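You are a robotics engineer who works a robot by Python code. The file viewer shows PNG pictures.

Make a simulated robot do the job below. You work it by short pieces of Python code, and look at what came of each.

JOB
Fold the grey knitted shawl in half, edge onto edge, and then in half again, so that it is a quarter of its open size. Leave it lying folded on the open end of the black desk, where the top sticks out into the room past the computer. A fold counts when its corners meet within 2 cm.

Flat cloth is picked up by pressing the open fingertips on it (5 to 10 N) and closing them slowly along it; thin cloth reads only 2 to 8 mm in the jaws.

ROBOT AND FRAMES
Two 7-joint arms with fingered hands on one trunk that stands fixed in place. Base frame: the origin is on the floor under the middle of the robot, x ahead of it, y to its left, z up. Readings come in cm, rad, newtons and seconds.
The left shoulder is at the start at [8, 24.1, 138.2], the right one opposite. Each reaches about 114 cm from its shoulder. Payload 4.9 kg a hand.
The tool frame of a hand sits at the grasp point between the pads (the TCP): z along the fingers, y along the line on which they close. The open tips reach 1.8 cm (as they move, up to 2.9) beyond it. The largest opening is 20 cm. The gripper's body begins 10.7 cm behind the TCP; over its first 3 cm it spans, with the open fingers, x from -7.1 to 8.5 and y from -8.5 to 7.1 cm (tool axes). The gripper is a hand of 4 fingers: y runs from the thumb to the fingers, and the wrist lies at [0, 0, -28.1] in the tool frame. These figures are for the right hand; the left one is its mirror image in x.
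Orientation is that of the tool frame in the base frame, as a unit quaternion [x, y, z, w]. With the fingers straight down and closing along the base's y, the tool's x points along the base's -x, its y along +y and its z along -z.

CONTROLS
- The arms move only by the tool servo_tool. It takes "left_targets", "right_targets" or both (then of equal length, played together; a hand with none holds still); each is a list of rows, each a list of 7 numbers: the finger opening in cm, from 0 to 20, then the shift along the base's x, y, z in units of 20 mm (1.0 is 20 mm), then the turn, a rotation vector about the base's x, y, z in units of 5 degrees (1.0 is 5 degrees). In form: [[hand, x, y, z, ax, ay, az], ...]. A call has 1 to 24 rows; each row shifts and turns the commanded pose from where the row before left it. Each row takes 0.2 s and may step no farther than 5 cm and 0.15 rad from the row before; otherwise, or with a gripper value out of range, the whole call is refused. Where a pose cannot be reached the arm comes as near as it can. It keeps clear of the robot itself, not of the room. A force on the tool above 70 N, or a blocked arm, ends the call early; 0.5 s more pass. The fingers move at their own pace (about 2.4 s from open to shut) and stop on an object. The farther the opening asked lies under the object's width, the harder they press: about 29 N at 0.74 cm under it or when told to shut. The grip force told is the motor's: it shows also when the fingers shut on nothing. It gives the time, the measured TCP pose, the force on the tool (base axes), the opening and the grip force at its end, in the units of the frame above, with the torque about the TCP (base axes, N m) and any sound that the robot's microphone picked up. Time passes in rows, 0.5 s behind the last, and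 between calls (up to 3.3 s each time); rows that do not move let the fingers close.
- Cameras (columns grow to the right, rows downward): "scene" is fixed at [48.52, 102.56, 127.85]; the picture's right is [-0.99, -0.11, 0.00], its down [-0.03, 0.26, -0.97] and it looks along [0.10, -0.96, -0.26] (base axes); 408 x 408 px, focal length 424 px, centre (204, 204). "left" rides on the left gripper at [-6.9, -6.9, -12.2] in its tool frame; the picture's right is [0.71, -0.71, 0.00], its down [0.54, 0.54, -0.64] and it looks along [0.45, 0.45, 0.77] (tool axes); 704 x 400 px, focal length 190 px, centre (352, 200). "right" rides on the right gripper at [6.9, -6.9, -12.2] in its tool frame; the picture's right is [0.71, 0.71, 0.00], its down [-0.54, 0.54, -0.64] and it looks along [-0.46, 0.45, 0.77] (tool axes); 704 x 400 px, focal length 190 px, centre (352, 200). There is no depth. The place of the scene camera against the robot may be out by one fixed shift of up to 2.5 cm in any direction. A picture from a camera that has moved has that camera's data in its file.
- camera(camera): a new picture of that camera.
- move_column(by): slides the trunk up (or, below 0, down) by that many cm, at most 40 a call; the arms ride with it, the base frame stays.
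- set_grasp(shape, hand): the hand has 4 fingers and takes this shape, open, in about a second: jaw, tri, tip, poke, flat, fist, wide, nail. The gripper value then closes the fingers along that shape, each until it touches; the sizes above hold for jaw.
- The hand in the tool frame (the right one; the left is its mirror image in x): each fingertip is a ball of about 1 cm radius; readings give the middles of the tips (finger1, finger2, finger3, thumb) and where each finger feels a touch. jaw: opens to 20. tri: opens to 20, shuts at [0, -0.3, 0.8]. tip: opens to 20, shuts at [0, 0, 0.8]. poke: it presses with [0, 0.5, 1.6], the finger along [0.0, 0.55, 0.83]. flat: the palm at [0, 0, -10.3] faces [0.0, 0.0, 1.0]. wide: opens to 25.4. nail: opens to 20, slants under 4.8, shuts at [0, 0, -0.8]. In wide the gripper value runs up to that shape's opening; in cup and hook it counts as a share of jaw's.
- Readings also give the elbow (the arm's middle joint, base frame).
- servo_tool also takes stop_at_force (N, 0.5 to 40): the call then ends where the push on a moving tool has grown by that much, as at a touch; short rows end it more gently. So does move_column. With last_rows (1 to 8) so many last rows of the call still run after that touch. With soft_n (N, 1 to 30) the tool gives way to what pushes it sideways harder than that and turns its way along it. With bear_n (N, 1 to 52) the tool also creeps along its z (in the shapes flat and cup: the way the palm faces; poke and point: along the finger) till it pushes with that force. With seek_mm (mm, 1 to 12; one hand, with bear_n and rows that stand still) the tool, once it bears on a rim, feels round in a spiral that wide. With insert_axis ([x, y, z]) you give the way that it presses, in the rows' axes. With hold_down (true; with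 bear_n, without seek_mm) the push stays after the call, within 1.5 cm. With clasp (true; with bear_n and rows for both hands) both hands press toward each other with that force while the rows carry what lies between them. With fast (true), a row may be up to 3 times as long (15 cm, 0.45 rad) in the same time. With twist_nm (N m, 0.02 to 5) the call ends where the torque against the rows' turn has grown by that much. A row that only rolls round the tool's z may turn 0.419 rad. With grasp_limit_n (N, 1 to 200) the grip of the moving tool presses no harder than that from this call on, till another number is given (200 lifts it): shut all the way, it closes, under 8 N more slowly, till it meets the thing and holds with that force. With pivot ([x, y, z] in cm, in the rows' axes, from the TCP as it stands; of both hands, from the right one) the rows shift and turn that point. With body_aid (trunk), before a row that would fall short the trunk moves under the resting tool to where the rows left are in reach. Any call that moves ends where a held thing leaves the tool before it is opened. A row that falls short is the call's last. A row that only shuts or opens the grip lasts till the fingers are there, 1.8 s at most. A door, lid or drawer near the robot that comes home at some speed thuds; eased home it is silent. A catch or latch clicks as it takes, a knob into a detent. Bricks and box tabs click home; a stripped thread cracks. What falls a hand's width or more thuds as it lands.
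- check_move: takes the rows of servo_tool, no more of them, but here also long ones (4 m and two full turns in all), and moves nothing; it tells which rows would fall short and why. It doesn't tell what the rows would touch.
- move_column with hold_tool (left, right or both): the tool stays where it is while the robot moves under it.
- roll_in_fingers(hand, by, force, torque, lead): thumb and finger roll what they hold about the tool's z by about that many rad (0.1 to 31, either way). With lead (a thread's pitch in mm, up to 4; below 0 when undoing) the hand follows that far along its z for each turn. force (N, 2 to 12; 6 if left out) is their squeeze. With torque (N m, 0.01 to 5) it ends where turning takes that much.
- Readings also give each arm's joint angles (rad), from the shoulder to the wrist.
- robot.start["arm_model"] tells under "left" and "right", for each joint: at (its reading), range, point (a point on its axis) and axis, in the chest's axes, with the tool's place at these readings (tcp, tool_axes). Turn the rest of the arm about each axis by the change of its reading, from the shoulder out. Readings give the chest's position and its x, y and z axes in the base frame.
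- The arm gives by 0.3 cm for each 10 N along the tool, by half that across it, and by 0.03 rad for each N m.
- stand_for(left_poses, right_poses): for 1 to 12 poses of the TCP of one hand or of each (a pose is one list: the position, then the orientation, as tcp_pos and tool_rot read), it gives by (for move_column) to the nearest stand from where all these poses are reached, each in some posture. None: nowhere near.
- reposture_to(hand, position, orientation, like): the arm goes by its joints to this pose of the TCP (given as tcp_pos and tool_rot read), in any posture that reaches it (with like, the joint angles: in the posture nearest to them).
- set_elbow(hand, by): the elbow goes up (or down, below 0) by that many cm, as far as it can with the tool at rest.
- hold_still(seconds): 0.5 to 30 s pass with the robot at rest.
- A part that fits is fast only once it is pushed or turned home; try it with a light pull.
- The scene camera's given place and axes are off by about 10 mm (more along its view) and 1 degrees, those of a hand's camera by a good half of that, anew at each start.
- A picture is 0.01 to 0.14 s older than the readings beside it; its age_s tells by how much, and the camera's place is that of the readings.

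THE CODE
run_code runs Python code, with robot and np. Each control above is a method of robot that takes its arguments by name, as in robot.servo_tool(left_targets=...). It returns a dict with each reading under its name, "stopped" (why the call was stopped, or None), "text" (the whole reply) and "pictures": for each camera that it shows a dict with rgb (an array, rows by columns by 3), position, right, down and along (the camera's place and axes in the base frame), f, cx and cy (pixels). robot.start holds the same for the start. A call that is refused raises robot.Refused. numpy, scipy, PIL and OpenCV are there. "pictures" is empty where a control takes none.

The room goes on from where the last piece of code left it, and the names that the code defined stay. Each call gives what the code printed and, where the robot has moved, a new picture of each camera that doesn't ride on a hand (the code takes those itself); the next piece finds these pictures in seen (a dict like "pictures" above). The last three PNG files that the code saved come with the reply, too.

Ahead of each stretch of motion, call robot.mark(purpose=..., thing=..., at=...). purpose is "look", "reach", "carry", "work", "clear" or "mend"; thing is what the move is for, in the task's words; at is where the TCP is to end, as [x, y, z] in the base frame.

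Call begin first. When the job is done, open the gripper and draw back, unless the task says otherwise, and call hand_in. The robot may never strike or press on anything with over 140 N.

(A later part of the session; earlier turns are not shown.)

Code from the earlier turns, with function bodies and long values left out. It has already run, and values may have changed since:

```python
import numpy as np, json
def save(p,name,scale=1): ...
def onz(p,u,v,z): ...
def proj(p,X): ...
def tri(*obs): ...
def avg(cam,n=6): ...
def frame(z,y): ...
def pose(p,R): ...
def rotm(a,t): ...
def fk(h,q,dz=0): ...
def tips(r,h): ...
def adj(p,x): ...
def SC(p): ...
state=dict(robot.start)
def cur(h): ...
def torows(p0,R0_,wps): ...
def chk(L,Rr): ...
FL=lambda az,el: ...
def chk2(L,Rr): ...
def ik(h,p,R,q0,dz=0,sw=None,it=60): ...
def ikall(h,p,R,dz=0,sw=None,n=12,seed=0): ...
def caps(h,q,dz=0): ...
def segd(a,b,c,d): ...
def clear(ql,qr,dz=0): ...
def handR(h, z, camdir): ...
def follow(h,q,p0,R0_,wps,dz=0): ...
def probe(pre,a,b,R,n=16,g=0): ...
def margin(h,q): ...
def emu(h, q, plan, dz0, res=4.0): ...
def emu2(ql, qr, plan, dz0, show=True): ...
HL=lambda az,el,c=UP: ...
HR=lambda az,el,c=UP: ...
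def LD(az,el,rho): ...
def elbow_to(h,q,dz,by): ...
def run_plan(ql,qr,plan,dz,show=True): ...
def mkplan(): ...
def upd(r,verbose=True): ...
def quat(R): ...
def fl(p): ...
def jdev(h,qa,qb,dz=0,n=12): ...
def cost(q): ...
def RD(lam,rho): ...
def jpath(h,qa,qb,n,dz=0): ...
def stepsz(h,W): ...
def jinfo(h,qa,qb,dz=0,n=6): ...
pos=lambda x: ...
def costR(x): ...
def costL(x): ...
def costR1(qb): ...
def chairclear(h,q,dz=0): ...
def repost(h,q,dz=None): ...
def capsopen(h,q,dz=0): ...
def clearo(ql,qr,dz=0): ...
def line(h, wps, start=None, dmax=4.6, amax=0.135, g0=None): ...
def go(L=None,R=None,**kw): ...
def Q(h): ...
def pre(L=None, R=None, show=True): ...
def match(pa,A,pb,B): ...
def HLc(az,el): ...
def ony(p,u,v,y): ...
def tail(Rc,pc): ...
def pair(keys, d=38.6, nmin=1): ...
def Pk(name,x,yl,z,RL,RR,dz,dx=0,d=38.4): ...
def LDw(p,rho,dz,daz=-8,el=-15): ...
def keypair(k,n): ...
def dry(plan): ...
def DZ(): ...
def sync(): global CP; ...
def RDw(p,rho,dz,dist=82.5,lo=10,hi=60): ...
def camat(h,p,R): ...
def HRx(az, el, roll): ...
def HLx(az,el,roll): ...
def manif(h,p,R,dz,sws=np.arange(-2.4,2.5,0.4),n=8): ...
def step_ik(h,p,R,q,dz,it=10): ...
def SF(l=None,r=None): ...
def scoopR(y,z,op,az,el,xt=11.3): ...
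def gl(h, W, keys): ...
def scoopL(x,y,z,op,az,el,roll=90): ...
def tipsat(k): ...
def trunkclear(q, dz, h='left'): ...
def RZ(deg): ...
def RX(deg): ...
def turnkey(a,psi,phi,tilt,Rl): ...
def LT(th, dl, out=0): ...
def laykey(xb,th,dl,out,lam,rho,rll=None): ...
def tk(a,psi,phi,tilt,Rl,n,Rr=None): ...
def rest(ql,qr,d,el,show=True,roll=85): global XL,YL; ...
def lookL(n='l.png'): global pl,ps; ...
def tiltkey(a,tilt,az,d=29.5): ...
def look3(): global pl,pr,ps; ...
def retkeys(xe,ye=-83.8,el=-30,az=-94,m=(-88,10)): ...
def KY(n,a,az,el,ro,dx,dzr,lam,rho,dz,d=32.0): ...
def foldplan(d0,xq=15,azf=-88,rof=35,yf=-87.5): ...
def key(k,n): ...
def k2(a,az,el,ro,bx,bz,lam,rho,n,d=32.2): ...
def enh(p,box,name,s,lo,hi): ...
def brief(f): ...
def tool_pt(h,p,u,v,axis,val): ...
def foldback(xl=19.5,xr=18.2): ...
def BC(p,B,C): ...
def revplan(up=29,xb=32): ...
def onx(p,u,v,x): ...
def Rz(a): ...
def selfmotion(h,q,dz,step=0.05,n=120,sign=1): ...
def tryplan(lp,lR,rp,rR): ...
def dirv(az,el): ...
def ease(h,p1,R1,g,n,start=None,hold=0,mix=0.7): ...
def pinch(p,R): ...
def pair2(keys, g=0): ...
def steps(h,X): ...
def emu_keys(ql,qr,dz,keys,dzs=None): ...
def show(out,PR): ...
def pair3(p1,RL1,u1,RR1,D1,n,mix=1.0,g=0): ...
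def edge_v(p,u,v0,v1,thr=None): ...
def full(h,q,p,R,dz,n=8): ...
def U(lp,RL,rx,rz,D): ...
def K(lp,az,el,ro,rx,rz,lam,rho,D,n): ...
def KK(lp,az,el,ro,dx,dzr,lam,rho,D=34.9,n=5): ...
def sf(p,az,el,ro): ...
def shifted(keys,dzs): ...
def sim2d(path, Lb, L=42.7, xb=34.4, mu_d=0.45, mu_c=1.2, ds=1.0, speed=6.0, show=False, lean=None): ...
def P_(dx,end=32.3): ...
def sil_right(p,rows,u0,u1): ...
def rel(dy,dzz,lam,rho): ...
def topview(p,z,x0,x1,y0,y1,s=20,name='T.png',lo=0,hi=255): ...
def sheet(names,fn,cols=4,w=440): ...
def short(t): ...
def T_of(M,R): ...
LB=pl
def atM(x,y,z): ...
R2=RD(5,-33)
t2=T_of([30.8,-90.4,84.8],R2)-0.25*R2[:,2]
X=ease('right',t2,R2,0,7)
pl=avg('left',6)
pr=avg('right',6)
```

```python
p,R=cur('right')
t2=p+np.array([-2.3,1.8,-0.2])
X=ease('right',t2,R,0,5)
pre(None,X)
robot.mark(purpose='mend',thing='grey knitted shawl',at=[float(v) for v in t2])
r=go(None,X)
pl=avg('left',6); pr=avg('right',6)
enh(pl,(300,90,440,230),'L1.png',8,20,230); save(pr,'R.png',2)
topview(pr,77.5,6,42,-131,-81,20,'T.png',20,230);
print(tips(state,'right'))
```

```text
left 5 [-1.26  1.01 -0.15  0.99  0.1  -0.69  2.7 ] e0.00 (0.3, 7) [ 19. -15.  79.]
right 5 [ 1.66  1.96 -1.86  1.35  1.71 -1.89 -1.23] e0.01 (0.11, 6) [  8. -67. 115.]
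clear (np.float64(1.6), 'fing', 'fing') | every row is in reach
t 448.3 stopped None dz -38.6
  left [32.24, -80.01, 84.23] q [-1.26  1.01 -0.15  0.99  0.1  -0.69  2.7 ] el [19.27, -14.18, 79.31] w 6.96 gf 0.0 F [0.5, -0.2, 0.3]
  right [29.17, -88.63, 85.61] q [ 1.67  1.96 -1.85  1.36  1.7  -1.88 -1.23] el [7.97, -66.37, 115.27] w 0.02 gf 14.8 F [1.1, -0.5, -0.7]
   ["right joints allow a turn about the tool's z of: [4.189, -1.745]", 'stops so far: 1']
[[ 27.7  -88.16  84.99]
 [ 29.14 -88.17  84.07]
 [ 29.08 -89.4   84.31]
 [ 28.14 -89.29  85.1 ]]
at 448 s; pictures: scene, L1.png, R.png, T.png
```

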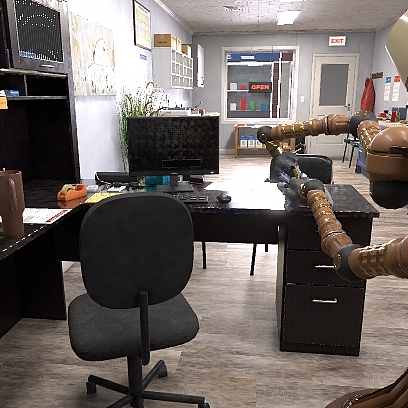

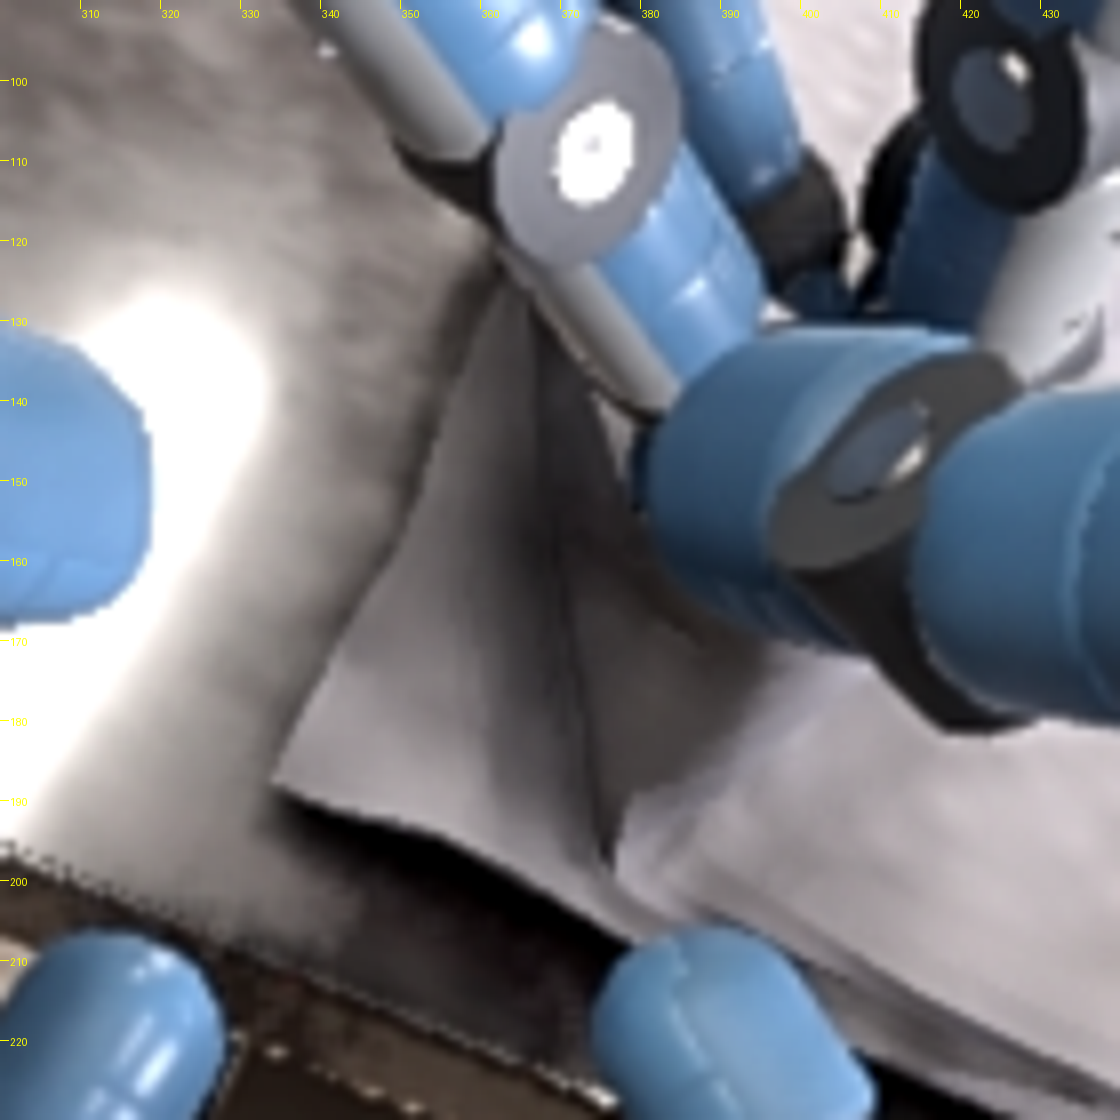

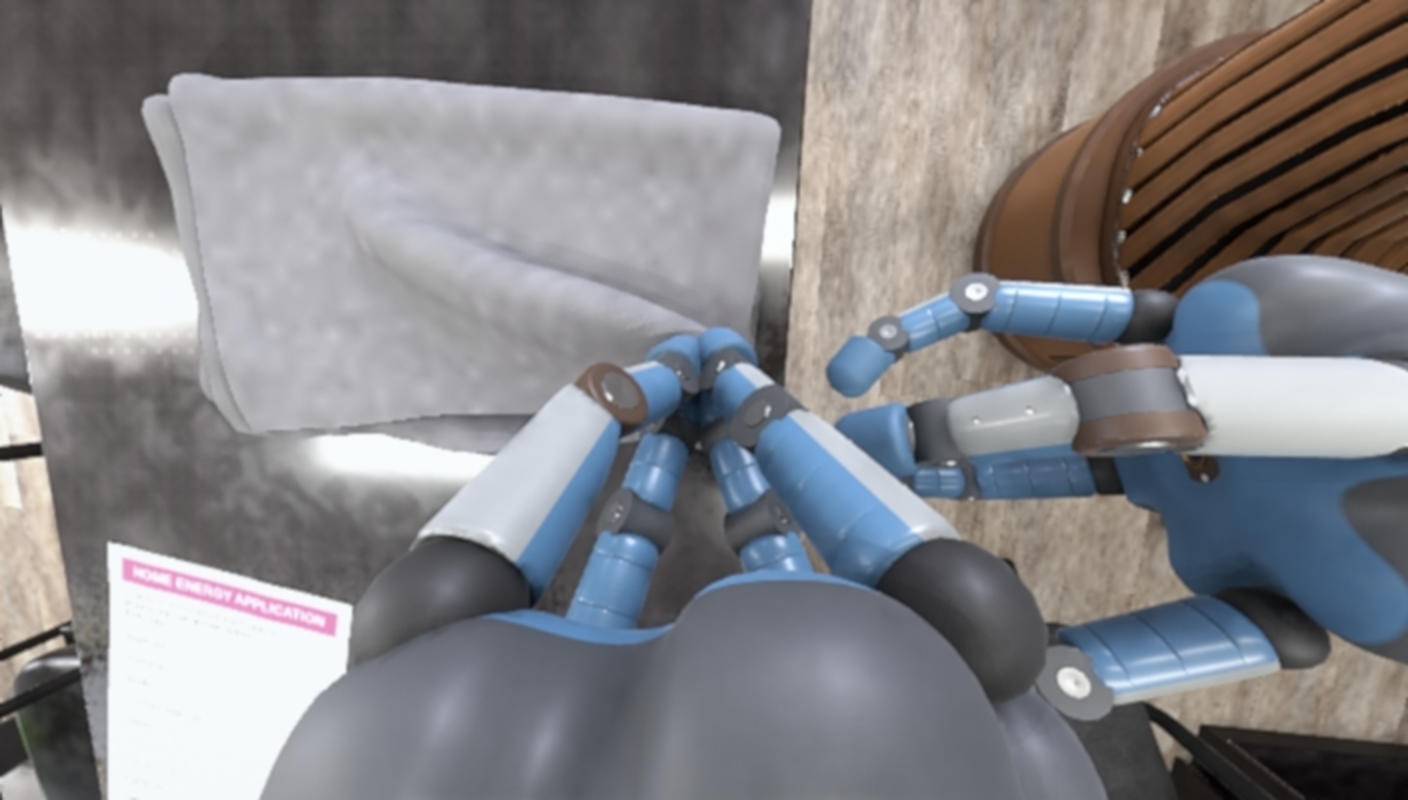

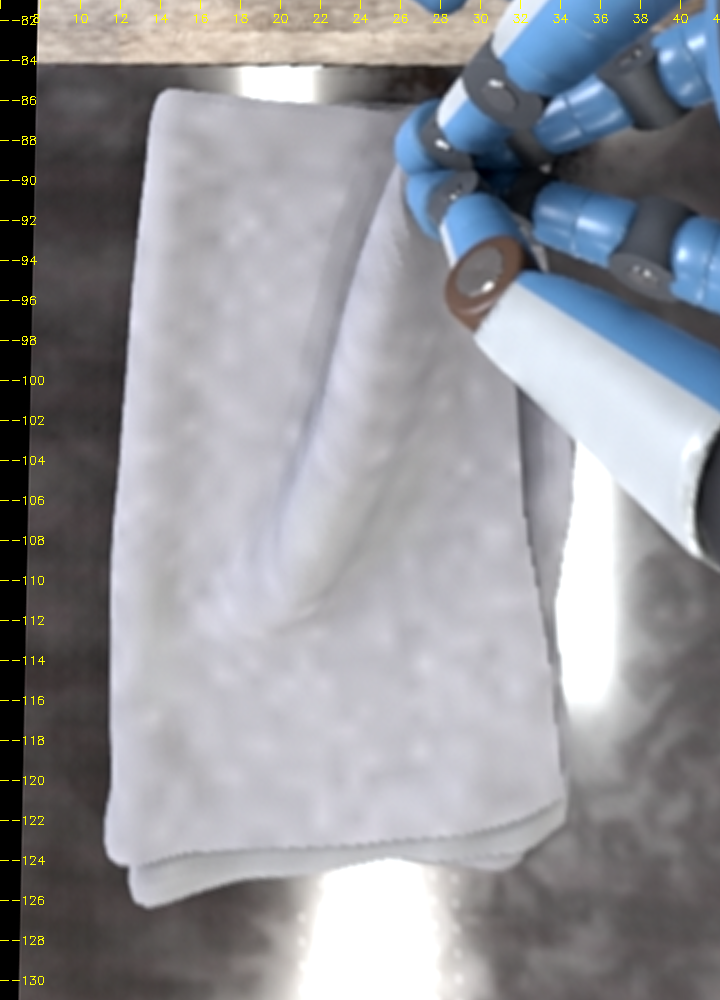

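```python
LD=pl; RD_=pr
p,R=cur('left')
t=np.array([30.2,-79.6,82.4])
X=ease('left',t,R,7,4)
pre(X,None)
robot.mark(purpose='mend',thing='grey knitted shawl',at=[float(v) for v in t])
r=go(X,None)
pl=avg('left',8)
enh(pl,(300,90,440,230),'L1.png',8,20,200); save(pl,'L.png',2)
enh(pr,(85,165,205,235),'R1.png',11,30,230)
print(proj(pl,tips(state,'right').mean(0)))
```

```text
left 4 [-1.28  0.97 -0.15  1.03  0.06 -0.7   2.74] e0.01 (0.27, 7) [ 18. -14.  77.]
right 4 [ 1.67  1.96 -1.85  1.36  1.7  -1.88 -1.23] e0.00 (0.12, 6) [  8. -67. 115.]
clear (np.float64(2.0), 'fing', 'fing') | every row is in reach
t 449.5 stopped None dz -38.9
  left [30.09, -79.57, 82.39] q [-1.3   0.97 -0.11  1.03  0.05 -0.69  2.71] el [17.73, -13.91, 77.32] w 6.96 gf 0.1 F [-0.2, -0.2, -0.6]
  right [29.12, -88.65, 85.6] q [ 1.67  1.96 -1.85  1.36  1.7  -1.89 -1.23] el [8.07, -66.31, 115.02] w 0.02 gf 15.1 F [0.1, -0.1, -0.4]
   ["left joints allow a turn about the tool's z of: [6.283, -1.222]", 'stops so far: 1']
[398.78 121.44]
at 450 s; pictures: scene, L1.png, L.png, R1.png
```

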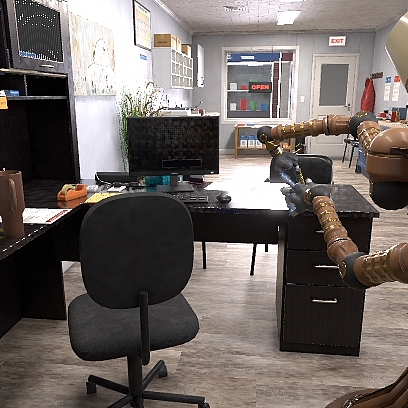

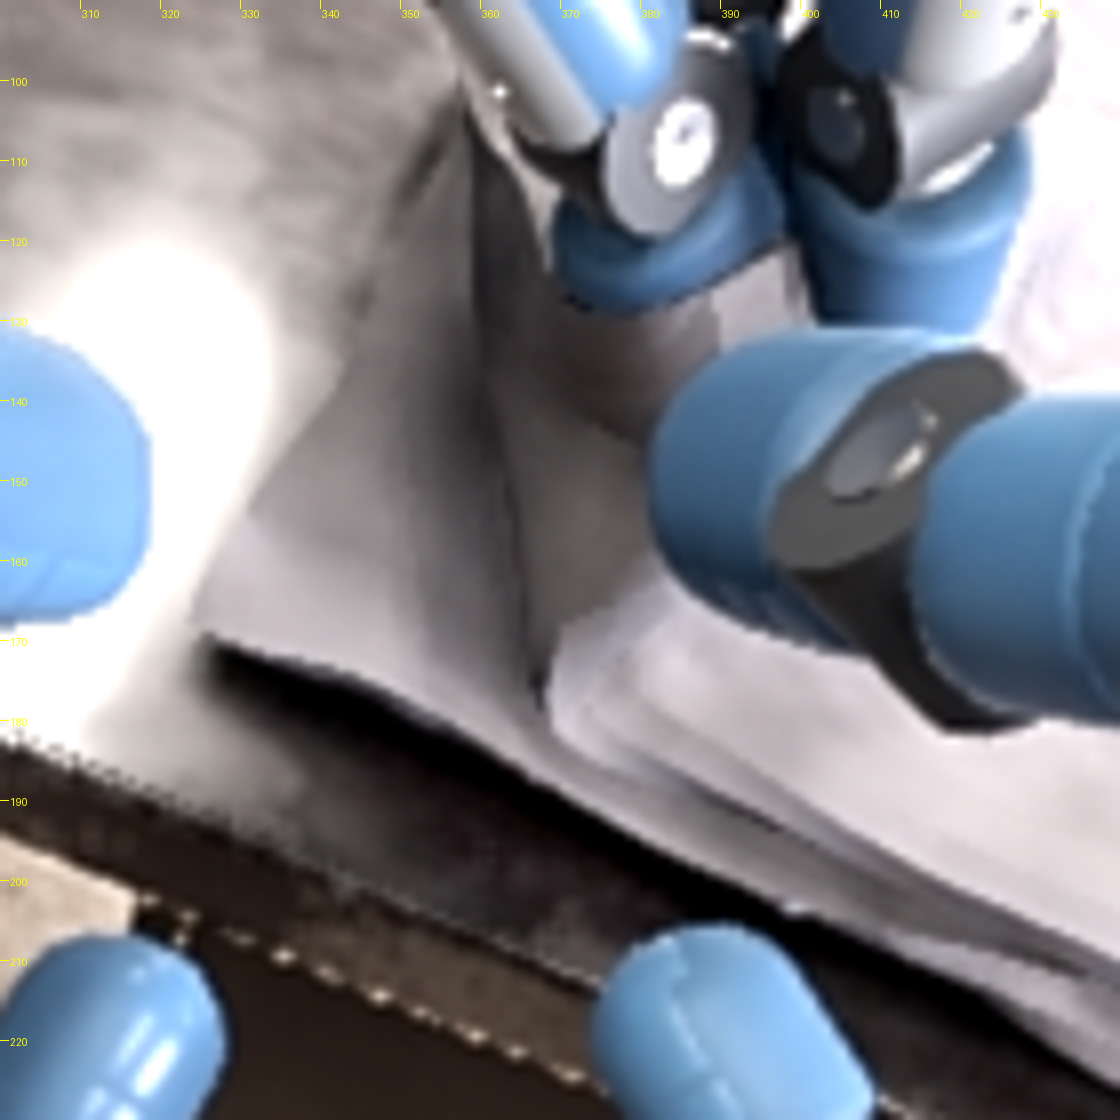

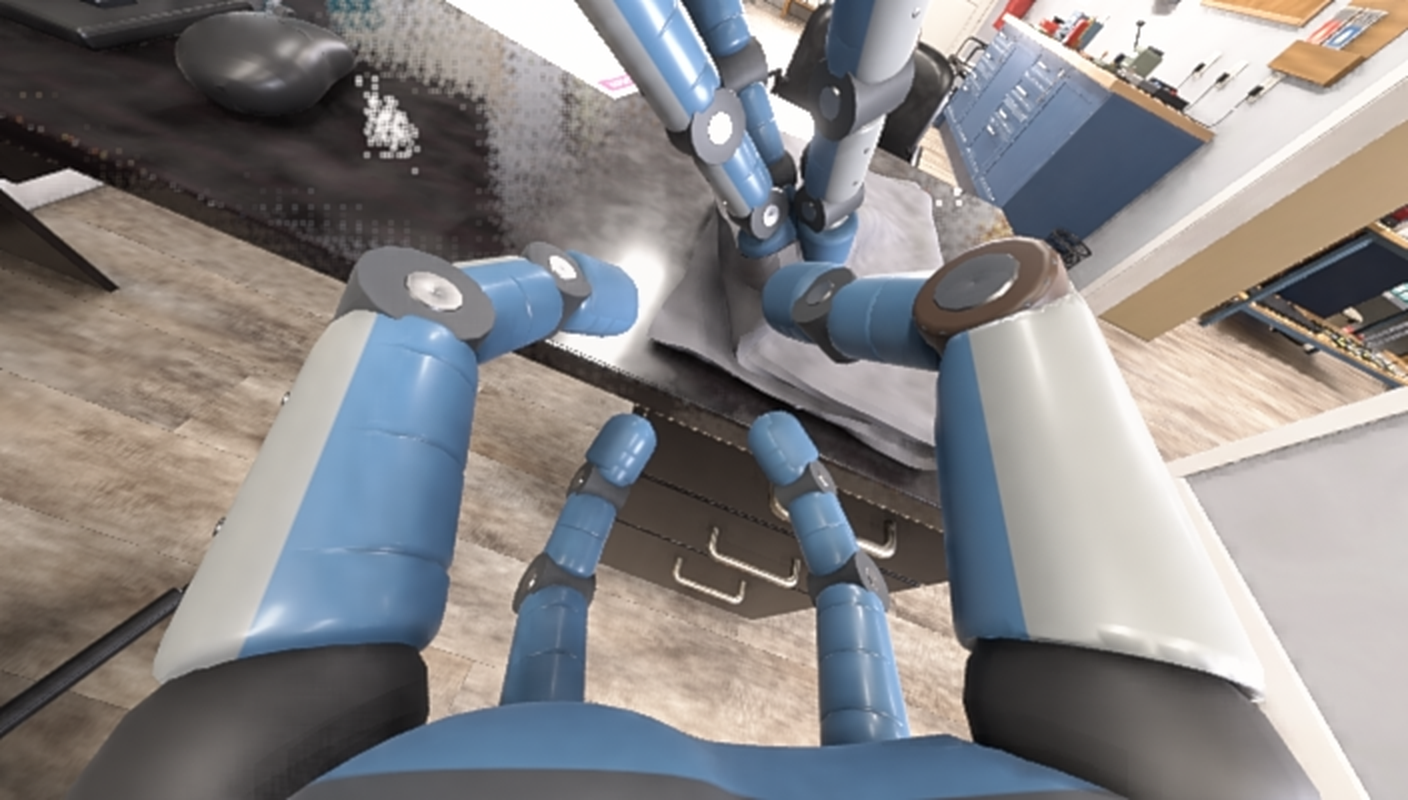

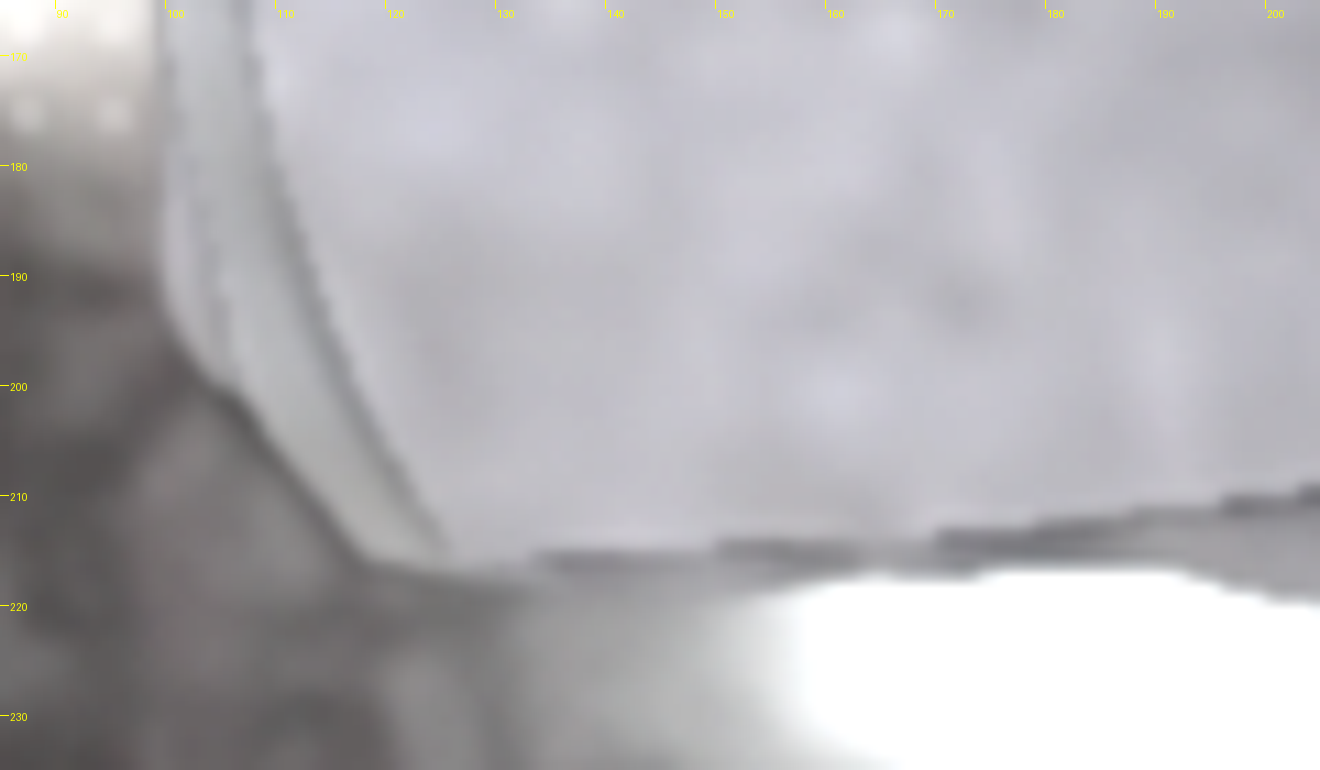

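```python
p,R=cur('right')
X=line('right',[([30.4,-89.8,85.7],R,0,2),([31.6,-91.0,85.2],R,0,2),([32.8,-91.8,83.6],R,0,2),([33.4,-92.0,82.2],R,0,2)])
pre(None,X)
robot.mark(purpose='mend',thing='grey knitted shawl',at=[33.4,-92.0,82.2])
r=go(None,X)
pl=avg('left',6); pr=avg('right',6)
enh(pl,(280,80,430,220),'L1.png',8,20,220); save(pr,'R.png',2)
topview(pr,77.5,6,42,-131,-81,20,'T.png',20,230);
```

```text
left 8 [-1.3   0.97 -0.11  1.03  0.05 -0.69  2.71] e0.00 (0.29, 7) [ 18. -14.  77.]
right 8 [ 1.52  1.87 -1.91  1.13  1.64 -1.88 -1.31] e0.03 (0.11, 6) [ 14. -67. 111.]
clear (np.float64(3.2), 'fing', 'fing') | every row is in reach
t 451.6 stopped None dz -38.7
  left [30.11, -79.58, 82.4] q [-1.3   0.96 -0.11  1.03  0.05 -0.69  2.71] el [17.77, -13.87, 77.14] w 6.96 gf 0.1 F [-1.0, -0.3, 0.1]
  right [33.29, -91.8, 82.11] q [ 1.54  1.87 -1.9   1.16  1.64 -1.88 -1.3 ] el [13.44, -67.17, 111.22] w 0.02 gf 15.0 F [0.3, 0.2, 0.1]
   ["right joints allow a turn about the tool's z of: [4.363, -1.571]", 'stops so far: 1']
at 452 s; pictures: scene, L1.png, R.png, T.png
```

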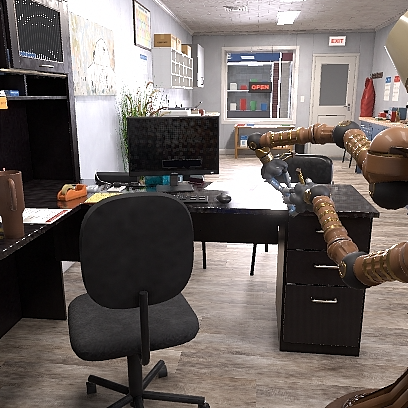

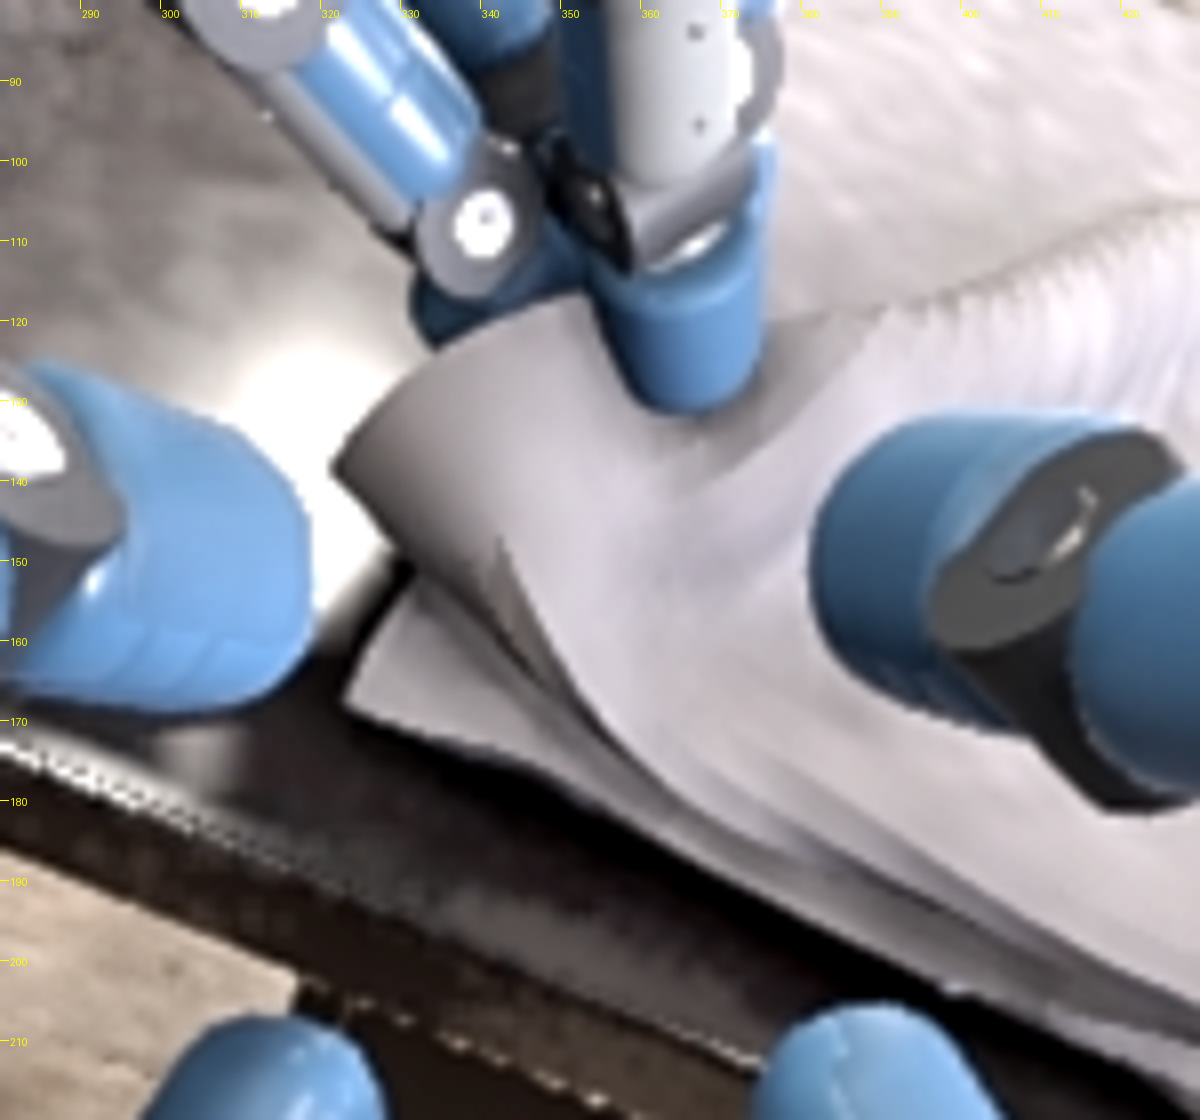

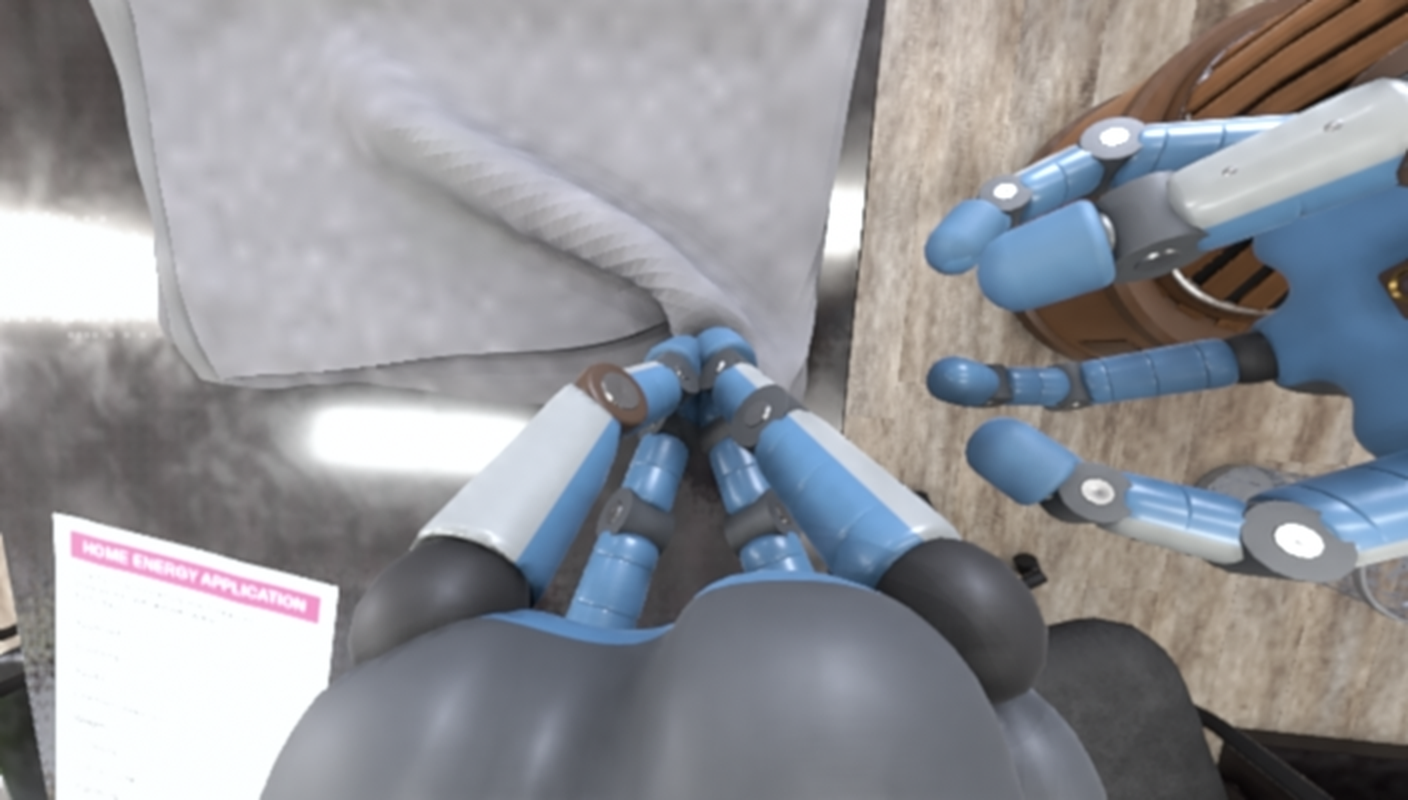

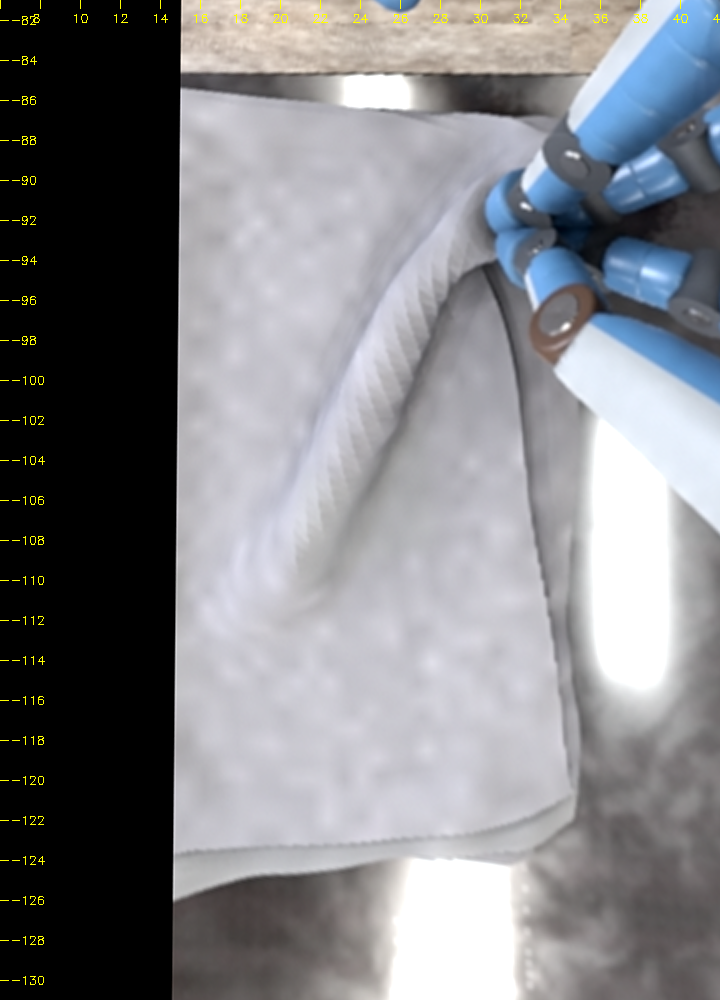

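```python
LE=pl; RE=pr
p,R=cur('right')
X=line('right',[([32.5,-91.8,80.9],R,0,2),([32.4,-91.8,78.6],R,0,8)])
robot.mark(purpose='mend',thing='grey knitted shawl',at=[32.4,-91.8,79.4])
r=go(None,X,stop_at_force=3.0)
print(tips(state,'right'))
pl=avg('left',6)
enh(pl,(280,80,430,220),'L1.png',8,20,220)
```

```text
t 454.5 stopped stopped in row 10 (right hand): the force on the tool changed by as much as was asked; the commanded pose now lies on the row's line, as far along as the tool got dz -39.0
  left [30.11, -79.58, 82.41] q [-1.3   0.97 -0.11  1.03  0.05 -0.69  2.71] el [18.17, -13.57, 76.83] w 6.96 gf 0.0 F [0.0, 0.7, -0.4]
  right [32.43, -91.99, 79.59] q [ 1.55  1.85 -1.92  1.18  1.63 -1.84 -1.29] el [12.96, -67.54, 109.92] w 0.02 gf 14.5 F [-1.2, 0.4, 3.2]
   ["right joints allow a turn about the tool's z of: [4.363, -1.571]", 'stops so far: 1', "stopped in row 10 (right hand): the force on the tool changed by as much as was asked; the commanded pose now lies on the row's line, as far along as the tool got"]
[[ 30.95 -91.53  78.97]
 [ 32.39 -91.56  78.08]
 [ 32.35 -92.76  78.28]
 [ 31.41 -92.66  79.08]]
at 455 s; pictures: scene, L1.png
```

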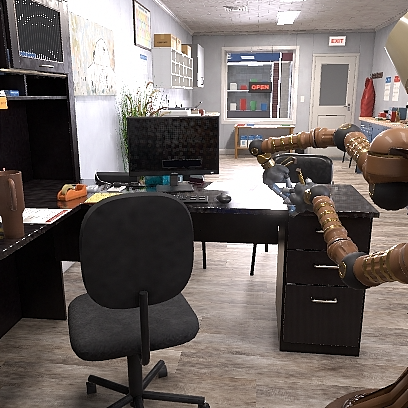

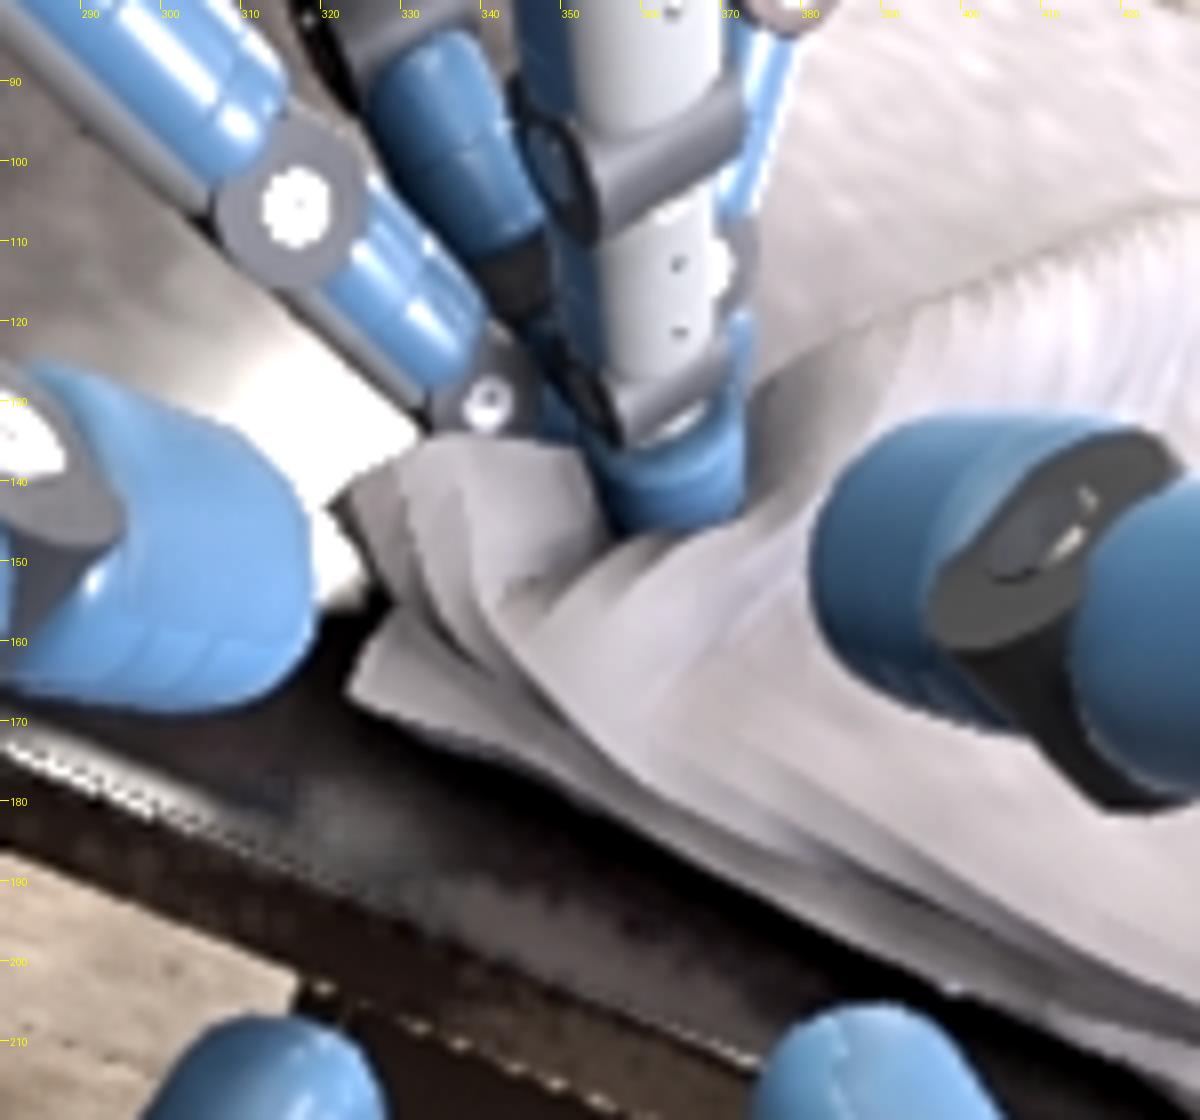

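```python
p,R=cur('right')
t=p+np.array([-0.5,2.6,-0.05])
X=ease('right',t,R,0,7)
pre(None,X)
robot.mark(purpose='mend',thing='grey knitted shawl',at=[float(v) for v in t])
r=go(None,X)
pl=avg('left',6); pr=avg('right',6)
enh(pl,(280,100,430,240),'L1.png',8,20,220); save(pr,'R.png',2)
topview(pr,77.5,6,42,-131,-79,20,'T.png',20,230);
```

```text
left 7 [-1.3   0.97 -0.11  1.03  0.05 -0.69  2.71] e0.00 (0.29, 7) [ 18. -14.  77.]
right 7 [ 1.59  1.87 -1.91  1.29  1.66 -1.85 -1.22] e0.00 (0.16, 6) [ 11. -68. 111.]
clear (np.float64(2.2), 'fing', 'palm') | every row is in reach
t 456.8 stopped None dz -39.0
  left [30.11, -79.57, 82.39] q [-1.3   0.97 -0.11  1.03  0.05 -0.69  2.71] el [18.17, -13.57, 76.83] w 6.96 gf 0.0 F [0.3, -0.2, -0.1]
  right [32.02, -89.46, 79.42] q [ 1.6   1.87 -1.9   1.3   1.64 -1.85 -1.21] el [11.16, -67.26, 110.9] w 0.02 gf 15.3 F [0.1, -0.9, 2.5]
   ["right joints allow a turn about the tool's z of: [4.189, -1.745]", 'stops so far: 1']
at 457 s; pictures: scene, L1.png, R.png, T.png
```

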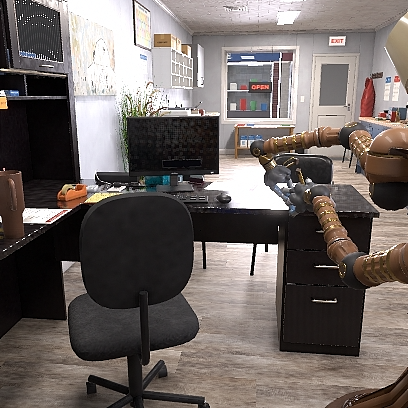

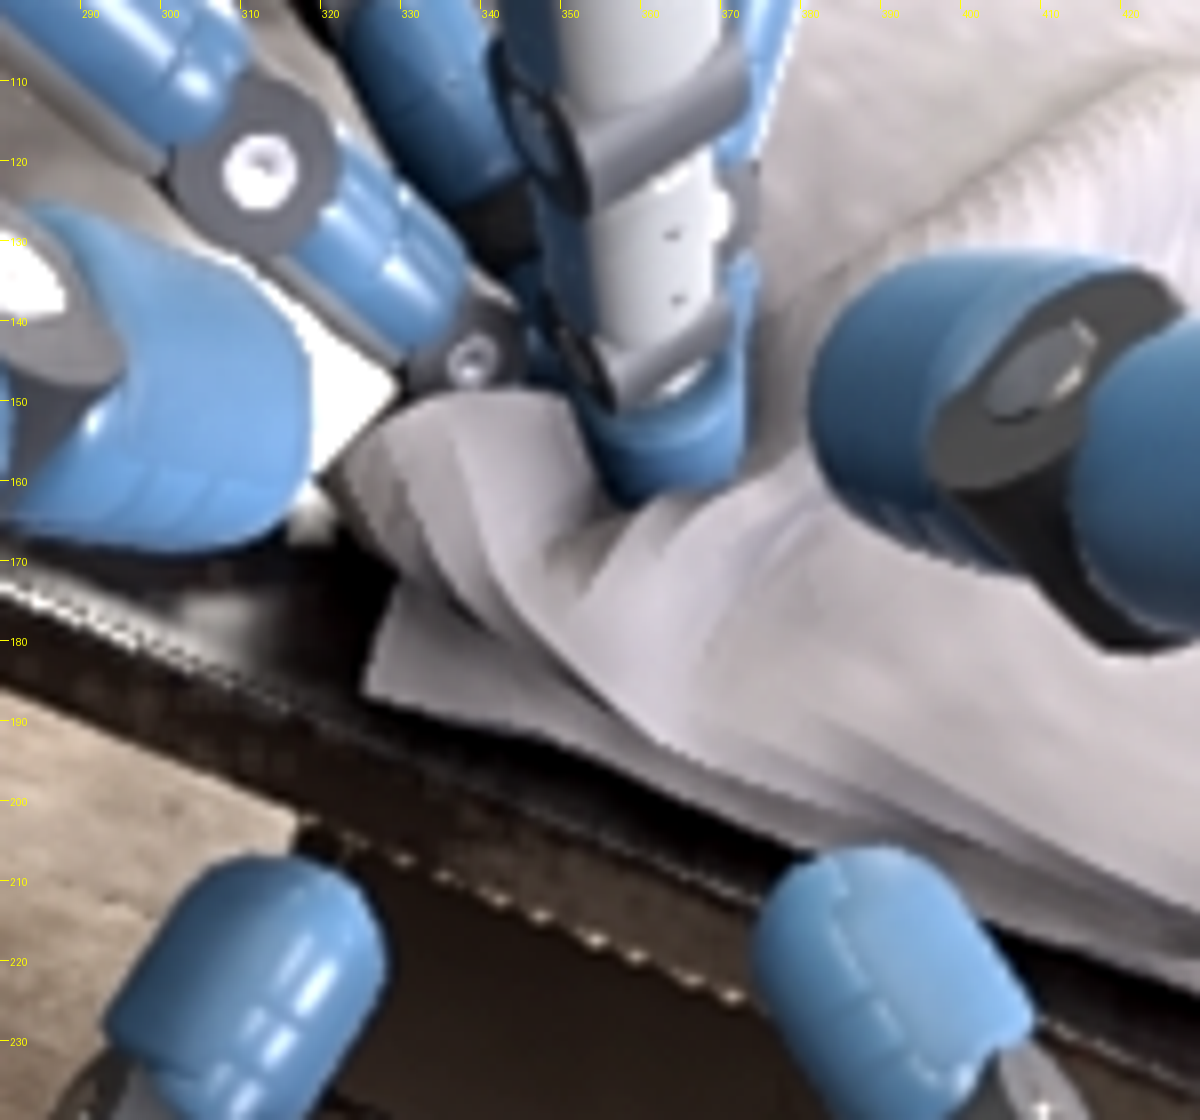

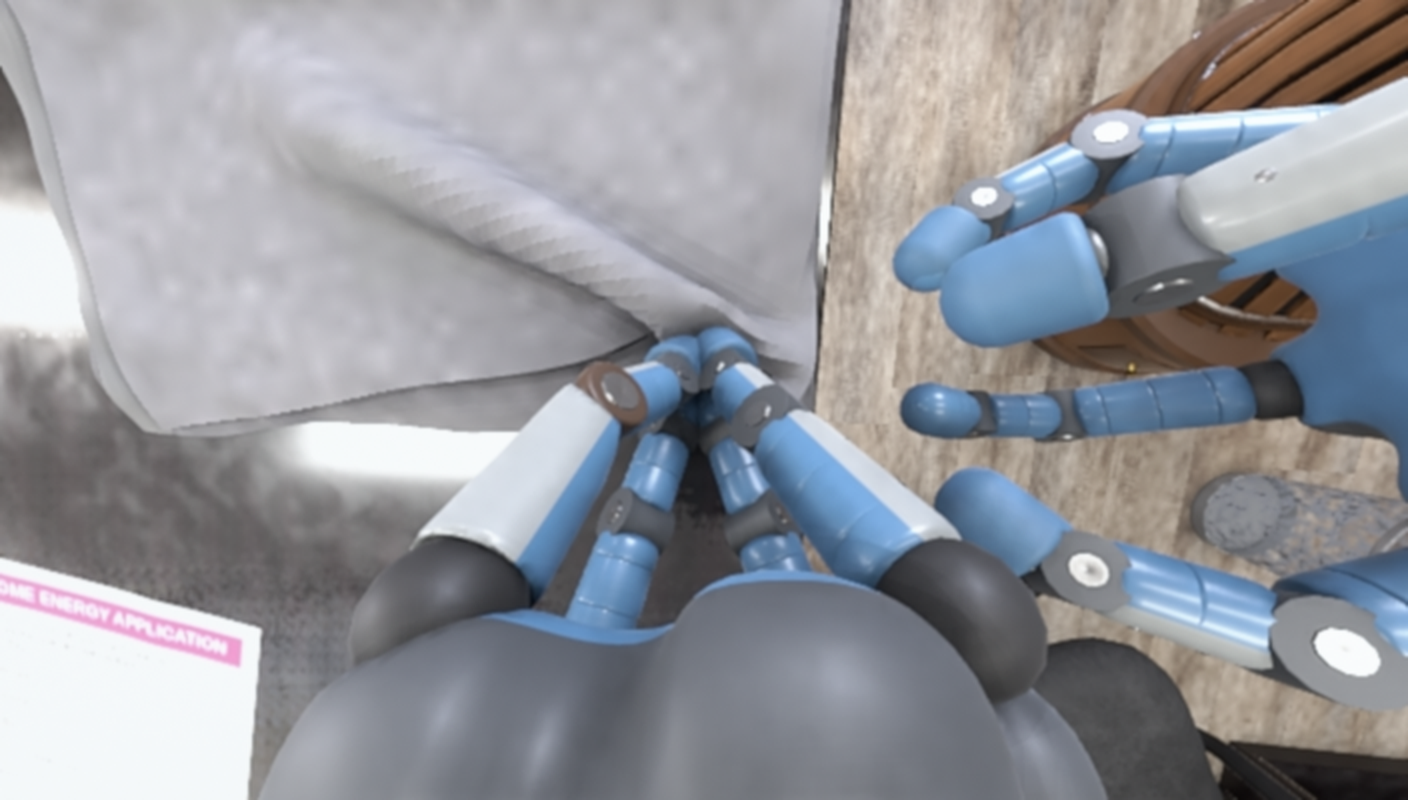

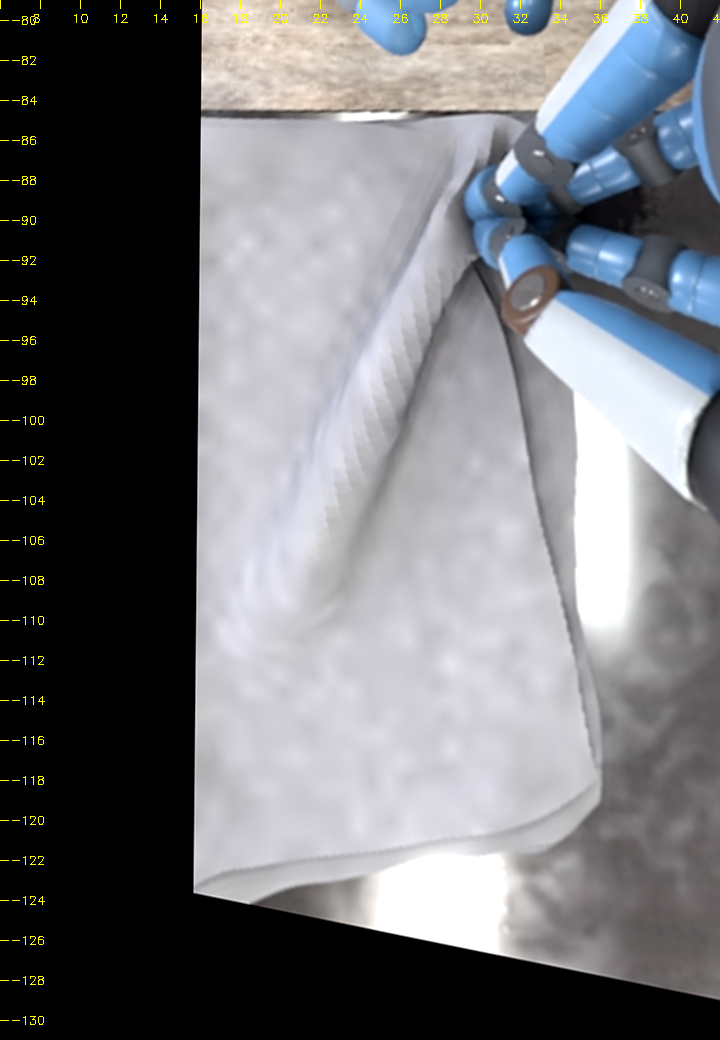

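```python
LF=pl; RF=pr
p,R=cur('right'); Mt=(tips(state,'right').mean(0)-p)@R
R2=RD(-14,-5); M2=np.array([31.0,-88.3,85.0]); t2=M2-R2@Mt
X=ease('right',t2,R2,0,9)
pre(None,X); print(steps('right',X))
```

```text
left 9 [-1.3   0.97 -0.11  1.03  0.05 -0.69  2.71] e0.00 (0.29, 7) [ 18. -14.  77.]
right 9 [ 1.79  1.83 -1.62  1.16  1.98 -1.84 -1.38] e0.05 (0.08, 1) [  3. -68. 110.]
clear (np.float64(2.5), 'fing', 'palm') | every row is in reach
(1.03, 0.088)
at 458 s; pictures: scene
```

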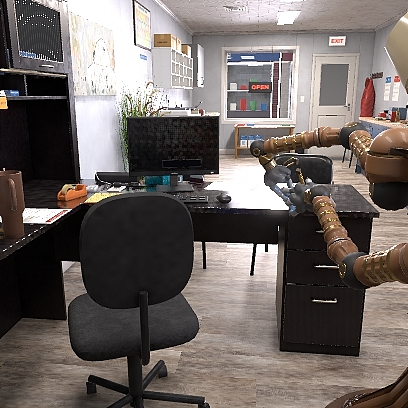

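```python
robot.mark(purpose='mend',thing='grey knitted shawl',at=[float(v) for v in t2])
r=go(None,X)
pl=avg('left',6); pr=avg('right',6)
enh(pl,(290,90,430,230),'L1.png',8,20,220); save(pr,'R.png',2)
topview(pr,77.5,6,42,-131,-79,20,'T.png',20,230);
print(tips(state,'right'))
```

```text
t 460.6 stopped None dz -38.9
  left [30.12, -79.58, 82.41] q [-1.3   0.97 -0.11  1.03  0.05 -0.69  2.71] el [17.83, -13.68, 77.06] w 6.96 gf 0.1 F [-0.2, -0.3, 0.5]
  right [31.09, -88.38, 86.22] q [ 1.79  1.83 -1.62  1.17  1.98 -1.84 -1.38] el [2.2, -67.0, 110.49] w 0.02 gf 14.9 F [0.1, -0.2, -1.0]
   ["right joints allow a turn about the tool's z of: [4.538, -1.571]", 'stops so far: 1']
[[ 30.1  -87.51  85.2 ]
 [ 31.79 -87.56  85.07]
 [ 31.61 -88.74  84.84]
 [ 30.41 -88.69  85.13]]
at 461 s; pictures: scene, L1.png, R.png, T.png
```

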